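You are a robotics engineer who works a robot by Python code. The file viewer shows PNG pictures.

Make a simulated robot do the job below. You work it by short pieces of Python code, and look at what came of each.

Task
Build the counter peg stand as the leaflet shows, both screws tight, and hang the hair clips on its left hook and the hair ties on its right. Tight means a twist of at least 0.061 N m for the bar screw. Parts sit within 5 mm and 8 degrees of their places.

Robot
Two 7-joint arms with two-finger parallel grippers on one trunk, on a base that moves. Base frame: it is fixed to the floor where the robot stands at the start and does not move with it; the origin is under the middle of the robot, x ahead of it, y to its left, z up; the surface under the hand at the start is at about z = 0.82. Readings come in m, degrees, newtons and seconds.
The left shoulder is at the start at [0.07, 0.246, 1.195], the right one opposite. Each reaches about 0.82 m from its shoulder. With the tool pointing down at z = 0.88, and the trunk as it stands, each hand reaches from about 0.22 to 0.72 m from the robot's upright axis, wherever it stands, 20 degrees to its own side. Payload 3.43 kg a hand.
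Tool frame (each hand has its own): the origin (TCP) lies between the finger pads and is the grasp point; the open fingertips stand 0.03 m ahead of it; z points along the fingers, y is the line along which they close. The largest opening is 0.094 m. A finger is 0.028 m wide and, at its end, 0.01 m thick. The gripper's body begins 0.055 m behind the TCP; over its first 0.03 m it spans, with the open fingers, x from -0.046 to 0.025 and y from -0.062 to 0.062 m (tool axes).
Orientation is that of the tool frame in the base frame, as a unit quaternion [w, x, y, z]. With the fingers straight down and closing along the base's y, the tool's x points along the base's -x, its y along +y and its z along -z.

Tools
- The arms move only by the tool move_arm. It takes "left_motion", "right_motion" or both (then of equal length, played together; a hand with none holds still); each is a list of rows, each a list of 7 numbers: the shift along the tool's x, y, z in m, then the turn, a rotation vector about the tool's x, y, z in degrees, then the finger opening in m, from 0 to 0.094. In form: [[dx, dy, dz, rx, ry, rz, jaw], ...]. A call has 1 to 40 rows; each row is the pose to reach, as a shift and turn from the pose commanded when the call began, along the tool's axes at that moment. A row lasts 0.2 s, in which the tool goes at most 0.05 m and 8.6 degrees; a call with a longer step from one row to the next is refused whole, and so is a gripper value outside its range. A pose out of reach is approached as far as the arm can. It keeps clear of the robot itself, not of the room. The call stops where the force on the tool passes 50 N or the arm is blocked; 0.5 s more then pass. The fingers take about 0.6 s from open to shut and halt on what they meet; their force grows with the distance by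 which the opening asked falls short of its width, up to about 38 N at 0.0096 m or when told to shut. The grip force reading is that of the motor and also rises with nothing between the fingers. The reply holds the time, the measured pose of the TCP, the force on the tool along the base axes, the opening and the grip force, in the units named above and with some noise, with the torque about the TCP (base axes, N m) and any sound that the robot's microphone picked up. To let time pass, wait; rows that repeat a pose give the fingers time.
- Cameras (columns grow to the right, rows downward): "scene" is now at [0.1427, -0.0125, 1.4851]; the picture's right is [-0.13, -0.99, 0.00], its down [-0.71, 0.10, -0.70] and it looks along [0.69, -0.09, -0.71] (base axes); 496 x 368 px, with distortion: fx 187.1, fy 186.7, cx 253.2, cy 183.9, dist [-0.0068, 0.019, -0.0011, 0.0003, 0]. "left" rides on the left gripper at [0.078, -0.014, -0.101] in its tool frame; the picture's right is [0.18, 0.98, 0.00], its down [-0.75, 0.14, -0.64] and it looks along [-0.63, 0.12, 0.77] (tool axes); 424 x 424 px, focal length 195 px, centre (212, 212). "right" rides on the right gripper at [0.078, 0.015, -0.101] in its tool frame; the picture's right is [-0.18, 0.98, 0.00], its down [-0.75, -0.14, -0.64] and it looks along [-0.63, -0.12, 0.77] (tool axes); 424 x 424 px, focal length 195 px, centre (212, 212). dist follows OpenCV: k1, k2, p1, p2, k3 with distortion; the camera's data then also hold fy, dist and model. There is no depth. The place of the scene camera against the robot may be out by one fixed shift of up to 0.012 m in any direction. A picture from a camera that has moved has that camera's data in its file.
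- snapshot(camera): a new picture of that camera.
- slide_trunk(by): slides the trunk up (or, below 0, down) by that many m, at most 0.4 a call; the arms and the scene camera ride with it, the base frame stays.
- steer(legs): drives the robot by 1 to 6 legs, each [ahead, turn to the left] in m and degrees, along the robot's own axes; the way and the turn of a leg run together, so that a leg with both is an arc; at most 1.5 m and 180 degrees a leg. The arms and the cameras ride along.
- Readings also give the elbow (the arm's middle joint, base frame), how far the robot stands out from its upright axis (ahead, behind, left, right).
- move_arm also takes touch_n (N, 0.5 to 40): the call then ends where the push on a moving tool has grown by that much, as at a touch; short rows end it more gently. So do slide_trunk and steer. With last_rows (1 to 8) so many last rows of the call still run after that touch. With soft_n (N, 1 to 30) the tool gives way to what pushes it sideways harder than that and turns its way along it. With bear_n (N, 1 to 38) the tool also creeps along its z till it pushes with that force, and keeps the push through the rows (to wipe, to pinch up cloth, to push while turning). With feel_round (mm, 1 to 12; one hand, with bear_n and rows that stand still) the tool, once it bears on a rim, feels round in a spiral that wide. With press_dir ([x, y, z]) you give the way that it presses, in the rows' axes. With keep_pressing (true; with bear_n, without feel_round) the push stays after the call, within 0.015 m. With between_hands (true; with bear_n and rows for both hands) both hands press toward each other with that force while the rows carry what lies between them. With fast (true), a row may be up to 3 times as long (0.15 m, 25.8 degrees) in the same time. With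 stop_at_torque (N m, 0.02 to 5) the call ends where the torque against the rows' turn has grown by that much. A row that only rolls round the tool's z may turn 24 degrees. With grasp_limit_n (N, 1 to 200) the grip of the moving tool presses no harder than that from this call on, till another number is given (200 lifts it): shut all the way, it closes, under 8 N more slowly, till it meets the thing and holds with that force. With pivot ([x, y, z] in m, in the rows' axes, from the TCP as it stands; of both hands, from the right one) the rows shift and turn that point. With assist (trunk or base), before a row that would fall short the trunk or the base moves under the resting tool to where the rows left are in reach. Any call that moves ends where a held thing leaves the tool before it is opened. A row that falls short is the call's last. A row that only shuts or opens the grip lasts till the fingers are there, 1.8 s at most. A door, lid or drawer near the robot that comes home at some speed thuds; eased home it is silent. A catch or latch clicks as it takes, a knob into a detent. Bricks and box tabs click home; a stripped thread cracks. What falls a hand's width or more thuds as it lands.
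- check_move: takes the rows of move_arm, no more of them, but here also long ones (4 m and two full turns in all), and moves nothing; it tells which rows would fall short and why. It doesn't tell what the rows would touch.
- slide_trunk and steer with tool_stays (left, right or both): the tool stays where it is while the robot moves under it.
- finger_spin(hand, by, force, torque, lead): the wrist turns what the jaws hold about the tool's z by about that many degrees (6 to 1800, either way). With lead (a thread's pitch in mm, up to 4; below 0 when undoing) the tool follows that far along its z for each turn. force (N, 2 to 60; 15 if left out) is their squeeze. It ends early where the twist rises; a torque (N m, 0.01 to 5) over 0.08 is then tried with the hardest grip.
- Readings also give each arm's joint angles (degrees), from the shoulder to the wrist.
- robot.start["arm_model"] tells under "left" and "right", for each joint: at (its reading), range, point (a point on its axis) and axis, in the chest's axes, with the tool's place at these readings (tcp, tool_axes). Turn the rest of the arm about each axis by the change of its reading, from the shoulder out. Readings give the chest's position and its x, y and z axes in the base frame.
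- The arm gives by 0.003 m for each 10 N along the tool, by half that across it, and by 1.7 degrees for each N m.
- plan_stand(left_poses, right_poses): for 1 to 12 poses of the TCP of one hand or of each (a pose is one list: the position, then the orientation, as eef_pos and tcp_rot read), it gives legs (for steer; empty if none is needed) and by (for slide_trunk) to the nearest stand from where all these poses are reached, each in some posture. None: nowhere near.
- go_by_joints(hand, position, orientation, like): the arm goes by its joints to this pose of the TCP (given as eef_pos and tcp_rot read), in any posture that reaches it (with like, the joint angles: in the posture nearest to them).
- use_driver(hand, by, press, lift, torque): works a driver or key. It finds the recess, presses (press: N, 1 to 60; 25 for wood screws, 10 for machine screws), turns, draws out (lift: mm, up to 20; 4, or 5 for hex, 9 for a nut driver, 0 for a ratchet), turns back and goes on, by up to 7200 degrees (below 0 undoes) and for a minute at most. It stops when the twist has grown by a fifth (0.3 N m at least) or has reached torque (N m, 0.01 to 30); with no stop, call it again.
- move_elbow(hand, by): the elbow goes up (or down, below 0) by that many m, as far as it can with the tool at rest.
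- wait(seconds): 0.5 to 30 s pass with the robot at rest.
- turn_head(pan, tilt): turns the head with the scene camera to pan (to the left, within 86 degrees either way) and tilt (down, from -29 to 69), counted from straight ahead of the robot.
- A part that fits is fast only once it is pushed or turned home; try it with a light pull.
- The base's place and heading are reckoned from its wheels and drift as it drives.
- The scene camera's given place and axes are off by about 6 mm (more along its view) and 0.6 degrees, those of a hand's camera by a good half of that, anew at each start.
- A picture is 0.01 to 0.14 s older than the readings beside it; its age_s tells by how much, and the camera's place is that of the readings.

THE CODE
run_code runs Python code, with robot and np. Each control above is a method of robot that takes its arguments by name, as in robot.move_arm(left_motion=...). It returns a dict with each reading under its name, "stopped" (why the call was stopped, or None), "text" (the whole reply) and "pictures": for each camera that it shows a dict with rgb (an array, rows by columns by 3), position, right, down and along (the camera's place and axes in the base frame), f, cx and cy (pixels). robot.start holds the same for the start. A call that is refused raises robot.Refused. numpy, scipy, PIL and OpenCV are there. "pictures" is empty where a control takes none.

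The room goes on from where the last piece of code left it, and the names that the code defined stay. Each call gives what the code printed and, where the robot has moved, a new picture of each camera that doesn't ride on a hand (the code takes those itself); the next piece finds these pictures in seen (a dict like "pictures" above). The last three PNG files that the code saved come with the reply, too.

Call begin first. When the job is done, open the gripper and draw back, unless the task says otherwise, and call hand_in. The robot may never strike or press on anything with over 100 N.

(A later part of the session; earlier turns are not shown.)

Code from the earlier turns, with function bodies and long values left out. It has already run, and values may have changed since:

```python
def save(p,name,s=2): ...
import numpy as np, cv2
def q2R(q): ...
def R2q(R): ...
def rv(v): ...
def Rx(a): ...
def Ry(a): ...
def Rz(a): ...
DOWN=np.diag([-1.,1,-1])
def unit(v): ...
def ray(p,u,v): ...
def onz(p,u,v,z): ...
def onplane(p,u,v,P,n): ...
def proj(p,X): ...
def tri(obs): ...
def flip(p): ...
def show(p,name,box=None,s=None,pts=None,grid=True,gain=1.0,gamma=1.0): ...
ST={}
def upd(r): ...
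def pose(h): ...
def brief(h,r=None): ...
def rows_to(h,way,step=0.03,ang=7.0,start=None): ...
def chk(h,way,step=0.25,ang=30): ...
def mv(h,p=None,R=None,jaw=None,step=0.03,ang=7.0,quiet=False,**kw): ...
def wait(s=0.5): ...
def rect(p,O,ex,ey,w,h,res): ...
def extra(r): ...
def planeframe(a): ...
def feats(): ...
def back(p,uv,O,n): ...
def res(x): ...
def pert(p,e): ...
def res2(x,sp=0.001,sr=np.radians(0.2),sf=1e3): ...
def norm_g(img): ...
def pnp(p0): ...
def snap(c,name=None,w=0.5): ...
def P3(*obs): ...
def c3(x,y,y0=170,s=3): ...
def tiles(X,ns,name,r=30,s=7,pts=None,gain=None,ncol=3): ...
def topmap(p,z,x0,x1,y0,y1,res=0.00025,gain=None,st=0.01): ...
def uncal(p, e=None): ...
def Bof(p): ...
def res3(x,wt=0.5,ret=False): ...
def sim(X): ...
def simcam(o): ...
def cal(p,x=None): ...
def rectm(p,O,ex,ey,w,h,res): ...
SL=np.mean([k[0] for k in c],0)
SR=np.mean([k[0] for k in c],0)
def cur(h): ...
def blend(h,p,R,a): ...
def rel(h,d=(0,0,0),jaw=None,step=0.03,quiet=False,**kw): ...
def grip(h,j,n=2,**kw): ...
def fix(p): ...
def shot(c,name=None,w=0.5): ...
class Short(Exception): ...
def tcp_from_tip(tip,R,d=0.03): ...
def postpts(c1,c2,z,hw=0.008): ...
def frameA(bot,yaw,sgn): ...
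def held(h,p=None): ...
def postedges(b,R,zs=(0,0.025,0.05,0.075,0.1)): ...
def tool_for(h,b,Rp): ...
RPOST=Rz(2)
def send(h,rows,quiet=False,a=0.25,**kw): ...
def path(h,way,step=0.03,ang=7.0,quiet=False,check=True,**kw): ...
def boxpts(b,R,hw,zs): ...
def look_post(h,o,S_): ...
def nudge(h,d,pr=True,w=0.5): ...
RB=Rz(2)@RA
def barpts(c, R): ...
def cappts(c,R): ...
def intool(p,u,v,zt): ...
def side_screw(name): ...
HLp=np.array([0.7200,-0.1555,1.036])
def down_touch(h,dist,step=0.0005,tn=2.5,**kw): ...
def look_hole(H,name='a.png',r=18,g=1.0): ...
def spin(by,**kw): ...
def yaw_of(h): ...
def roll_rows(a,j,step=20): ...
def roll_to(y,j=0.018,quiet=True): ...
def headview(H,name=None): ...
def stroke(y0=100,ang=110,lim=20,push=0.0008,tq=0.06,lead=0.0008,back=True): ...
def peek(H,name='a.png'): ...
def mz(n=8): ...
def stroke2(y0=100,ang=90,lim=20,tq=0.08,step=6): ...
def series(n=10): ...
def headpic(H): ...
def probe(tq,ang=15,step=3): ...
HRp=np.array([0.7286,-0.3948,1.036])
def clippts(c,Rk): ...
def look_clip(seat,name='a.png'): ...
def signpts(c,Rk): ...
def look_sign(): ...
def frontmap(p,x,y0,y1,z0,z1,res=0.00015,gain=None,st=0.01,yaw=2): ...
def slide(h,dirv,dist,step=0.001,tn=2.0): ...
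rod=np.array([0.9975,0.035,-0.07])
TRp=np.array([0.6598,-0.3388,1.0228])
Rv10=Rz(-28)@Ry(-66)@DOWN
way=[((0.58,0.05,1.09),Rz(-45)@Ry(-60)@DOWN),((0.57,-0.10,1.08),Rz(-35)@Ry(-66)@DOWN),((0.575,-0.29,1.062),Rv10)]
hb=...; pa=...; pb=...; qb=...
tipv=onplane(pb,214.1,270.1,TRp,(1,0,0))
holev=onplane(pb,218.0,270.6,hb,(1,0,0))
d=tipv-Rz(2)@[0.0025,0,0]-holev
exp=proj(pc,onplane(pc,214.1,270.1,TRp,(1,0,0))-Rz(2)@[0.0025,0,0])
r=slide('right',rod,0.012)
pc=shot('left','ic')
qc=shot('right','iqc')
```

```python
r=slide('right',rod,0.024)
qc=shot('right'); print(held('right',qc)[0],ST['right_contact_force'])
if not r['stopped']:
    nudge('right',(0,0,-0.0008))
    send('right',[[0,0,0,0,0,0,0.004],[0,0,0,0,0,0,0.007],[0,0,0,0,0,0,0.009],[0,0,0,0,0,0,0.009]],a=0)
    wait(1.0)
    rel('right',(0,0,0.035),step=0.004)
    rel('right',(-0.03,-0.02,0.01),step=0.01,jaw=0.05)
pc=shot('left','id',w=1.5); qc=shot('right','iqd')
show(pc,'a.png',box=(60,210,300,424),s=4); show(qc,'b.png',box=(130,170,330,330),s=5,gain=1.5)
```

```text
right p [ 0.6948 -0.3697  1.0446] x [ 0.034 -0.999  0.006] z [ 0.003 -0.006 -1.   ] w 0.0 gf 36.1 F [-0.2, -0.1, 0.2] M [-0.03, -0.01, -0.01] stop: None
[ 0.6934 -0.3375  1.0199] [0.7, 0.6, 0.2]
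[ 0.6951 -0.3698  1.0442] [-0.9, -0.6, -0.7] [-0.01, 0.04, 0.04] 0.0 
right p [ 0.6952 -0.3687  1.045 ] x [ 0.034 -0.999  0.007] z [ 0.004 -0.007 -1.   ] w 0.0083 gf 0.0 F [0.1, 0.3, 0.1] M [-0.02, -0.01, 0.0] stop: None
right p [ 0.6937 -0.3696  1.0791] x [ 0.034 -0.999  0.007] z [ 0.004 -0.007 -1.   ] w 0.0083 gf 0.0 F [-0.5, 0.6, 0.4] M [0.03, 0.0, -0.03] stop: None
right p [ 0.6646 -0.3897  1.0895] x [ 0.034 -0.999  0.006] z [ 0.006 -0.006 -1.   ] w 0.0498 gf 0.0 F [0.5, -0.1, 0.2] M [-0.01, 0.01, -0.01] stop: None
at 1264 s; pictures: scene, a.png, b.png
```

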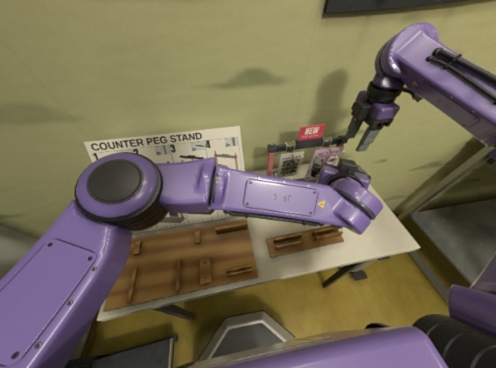

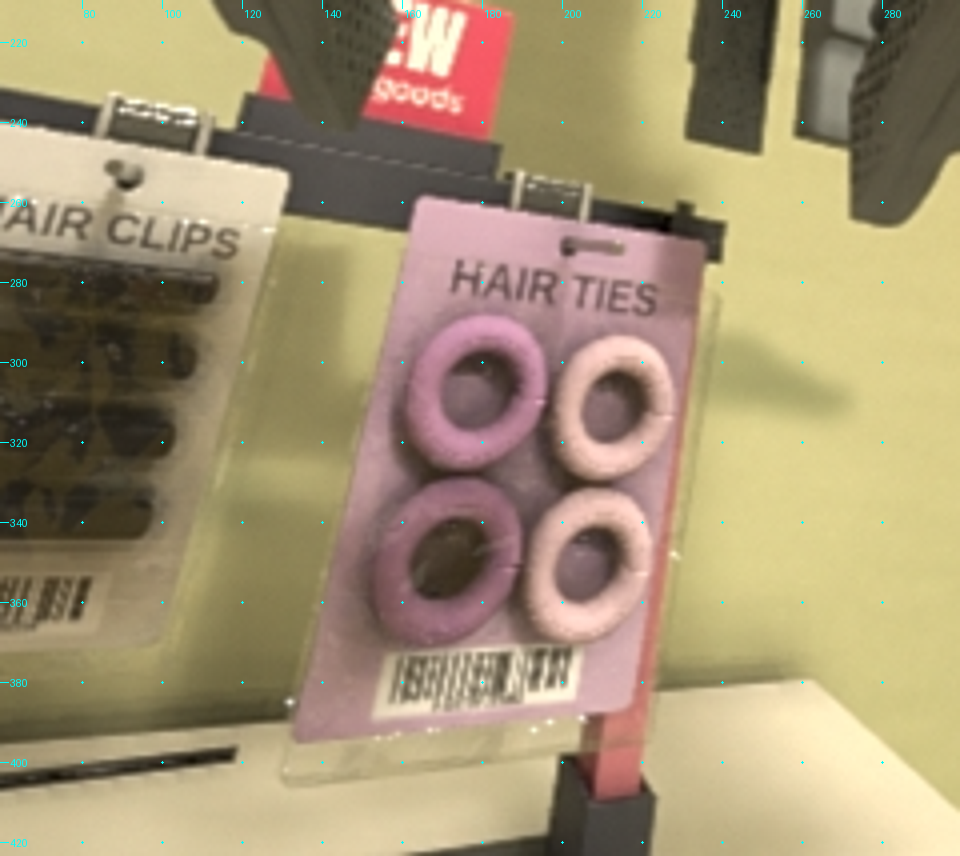

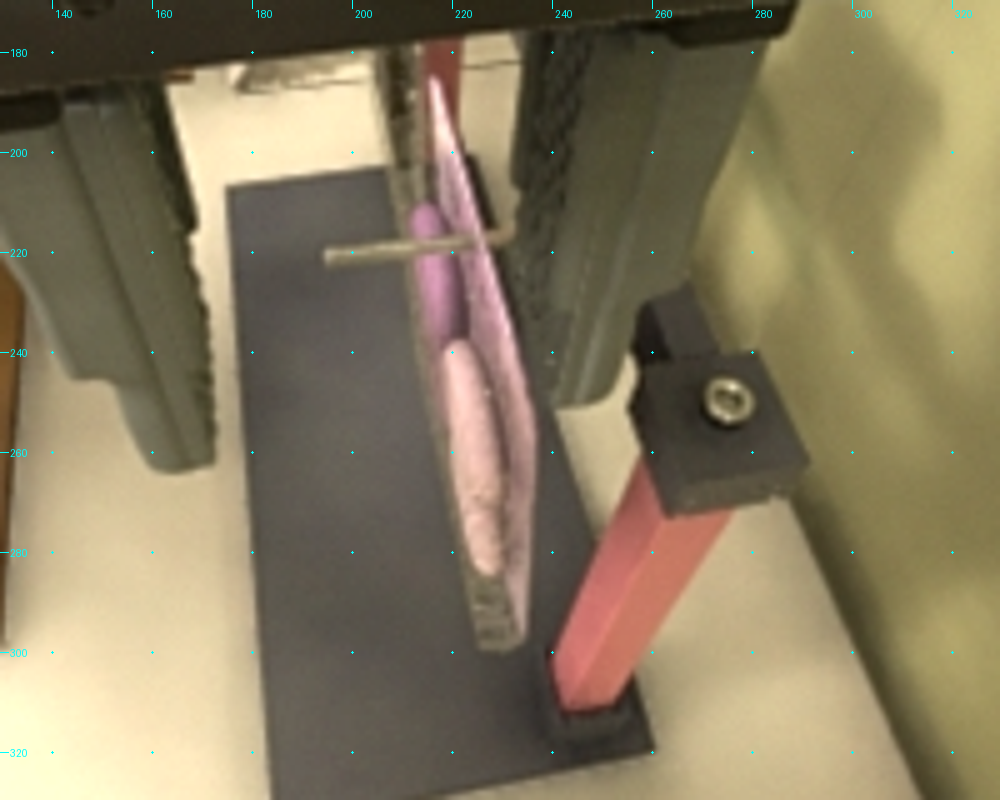

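```python
path('right',[((0.62,-0.42,1.09),RB,0.094),((0.54,-0.45,1.10),Rz(45)@DOWN)],step=0.02)
path('left',[((0.56,-0.20,1.075),Rz(-30)@Ry(-58)@DOWN)])
wait(5)
pf=shot('left','fin'); show(pf,'a.png',box=(70,190,350,424),s=4,grid=False,pts=boxpts(SL,RPOST,0.012,[0])+boxpts(SR,RPOST,0.012,[0])+[HLp,HRp])
path('left',[((0.57,-0.08,1.08),Rz(-35)@Ry(-60)@DOWN),((0.58,0.05,1.09),Rz(-45)@Ry(-55)@DOWN),((0.53,0.38,1.12),Rz(-30)@Ry(-10)@DOWN)])
r=wait(10); print(extra(r),ST['left_width'],ST['right_width'])
S=snap('scene','sfin'); show(S,'b.png',box=(70,105,430,330),s=3,grid=False)
```

```text
right p [ 0.542  -0.4497  1.1006] x [-0.704 -0.711 -0.003] z [ 0.001  0.003 -1.   ] w 0.0938 gf 0.1 F [0.5, 0.1, 0.2] M [0.02, -0.02, -0.02] stop: None
left p [ 0.561  -0.2004  1.0733] x [-0.457  0.261 -0.85 ] z [ 0.737 -0.424 -0.526] w 0.0939 gf 0.1 F [0.4, -0.8, -0.1] M [0.0, -0.06, -0.02] stop: None
left p [0.5297 0.3793 1.1213] x [-0.851  0.494 -0.176] z [ 0.151 -0.092 -0.984] w 0.0939 gf 0.1 F [0.7, 0.3, 0.5] M [0.02, -0.01, 0.04] stop: None
 0.0939 0.0938
at 1289 s; pictures: scene, a.png, b.png
```

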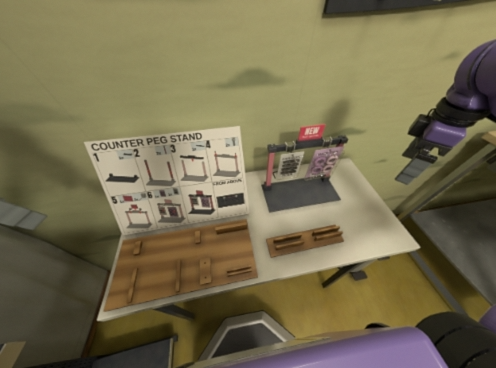

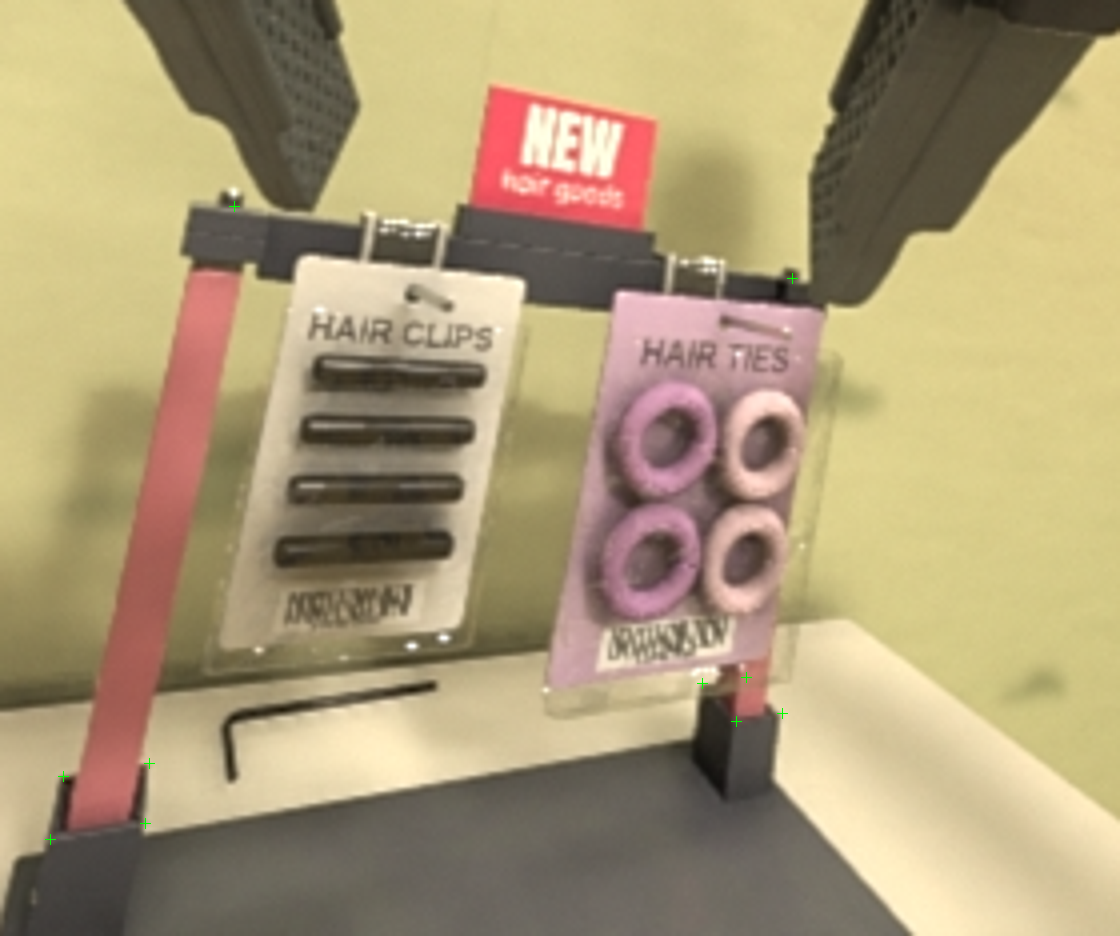

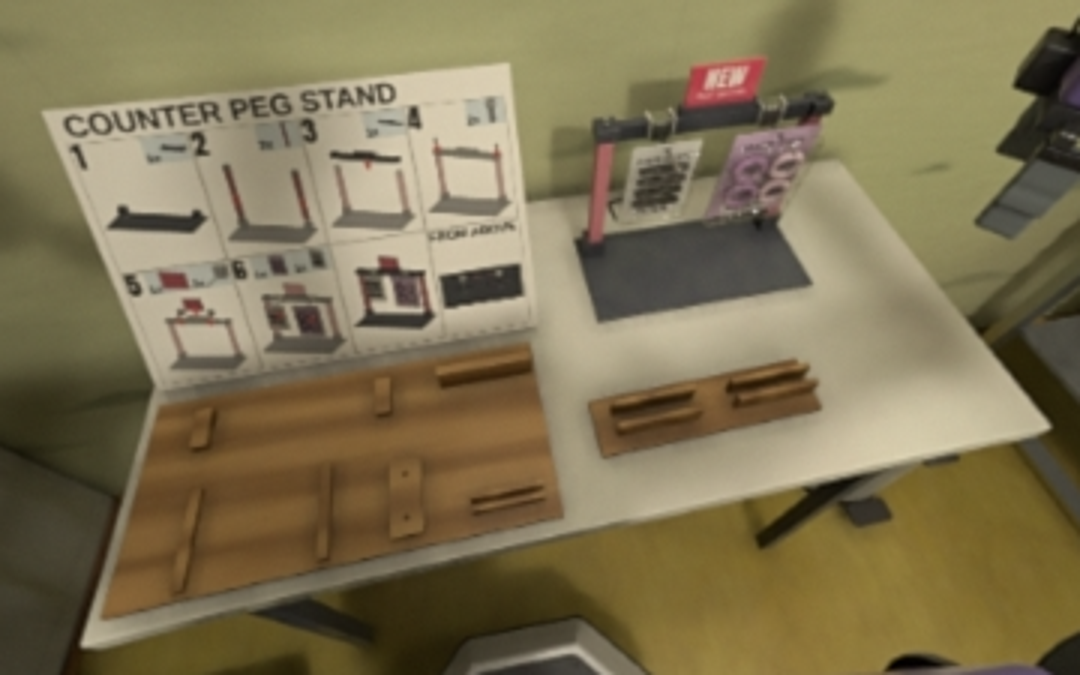

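Request:
hand_in()

```text
Handed in.
```

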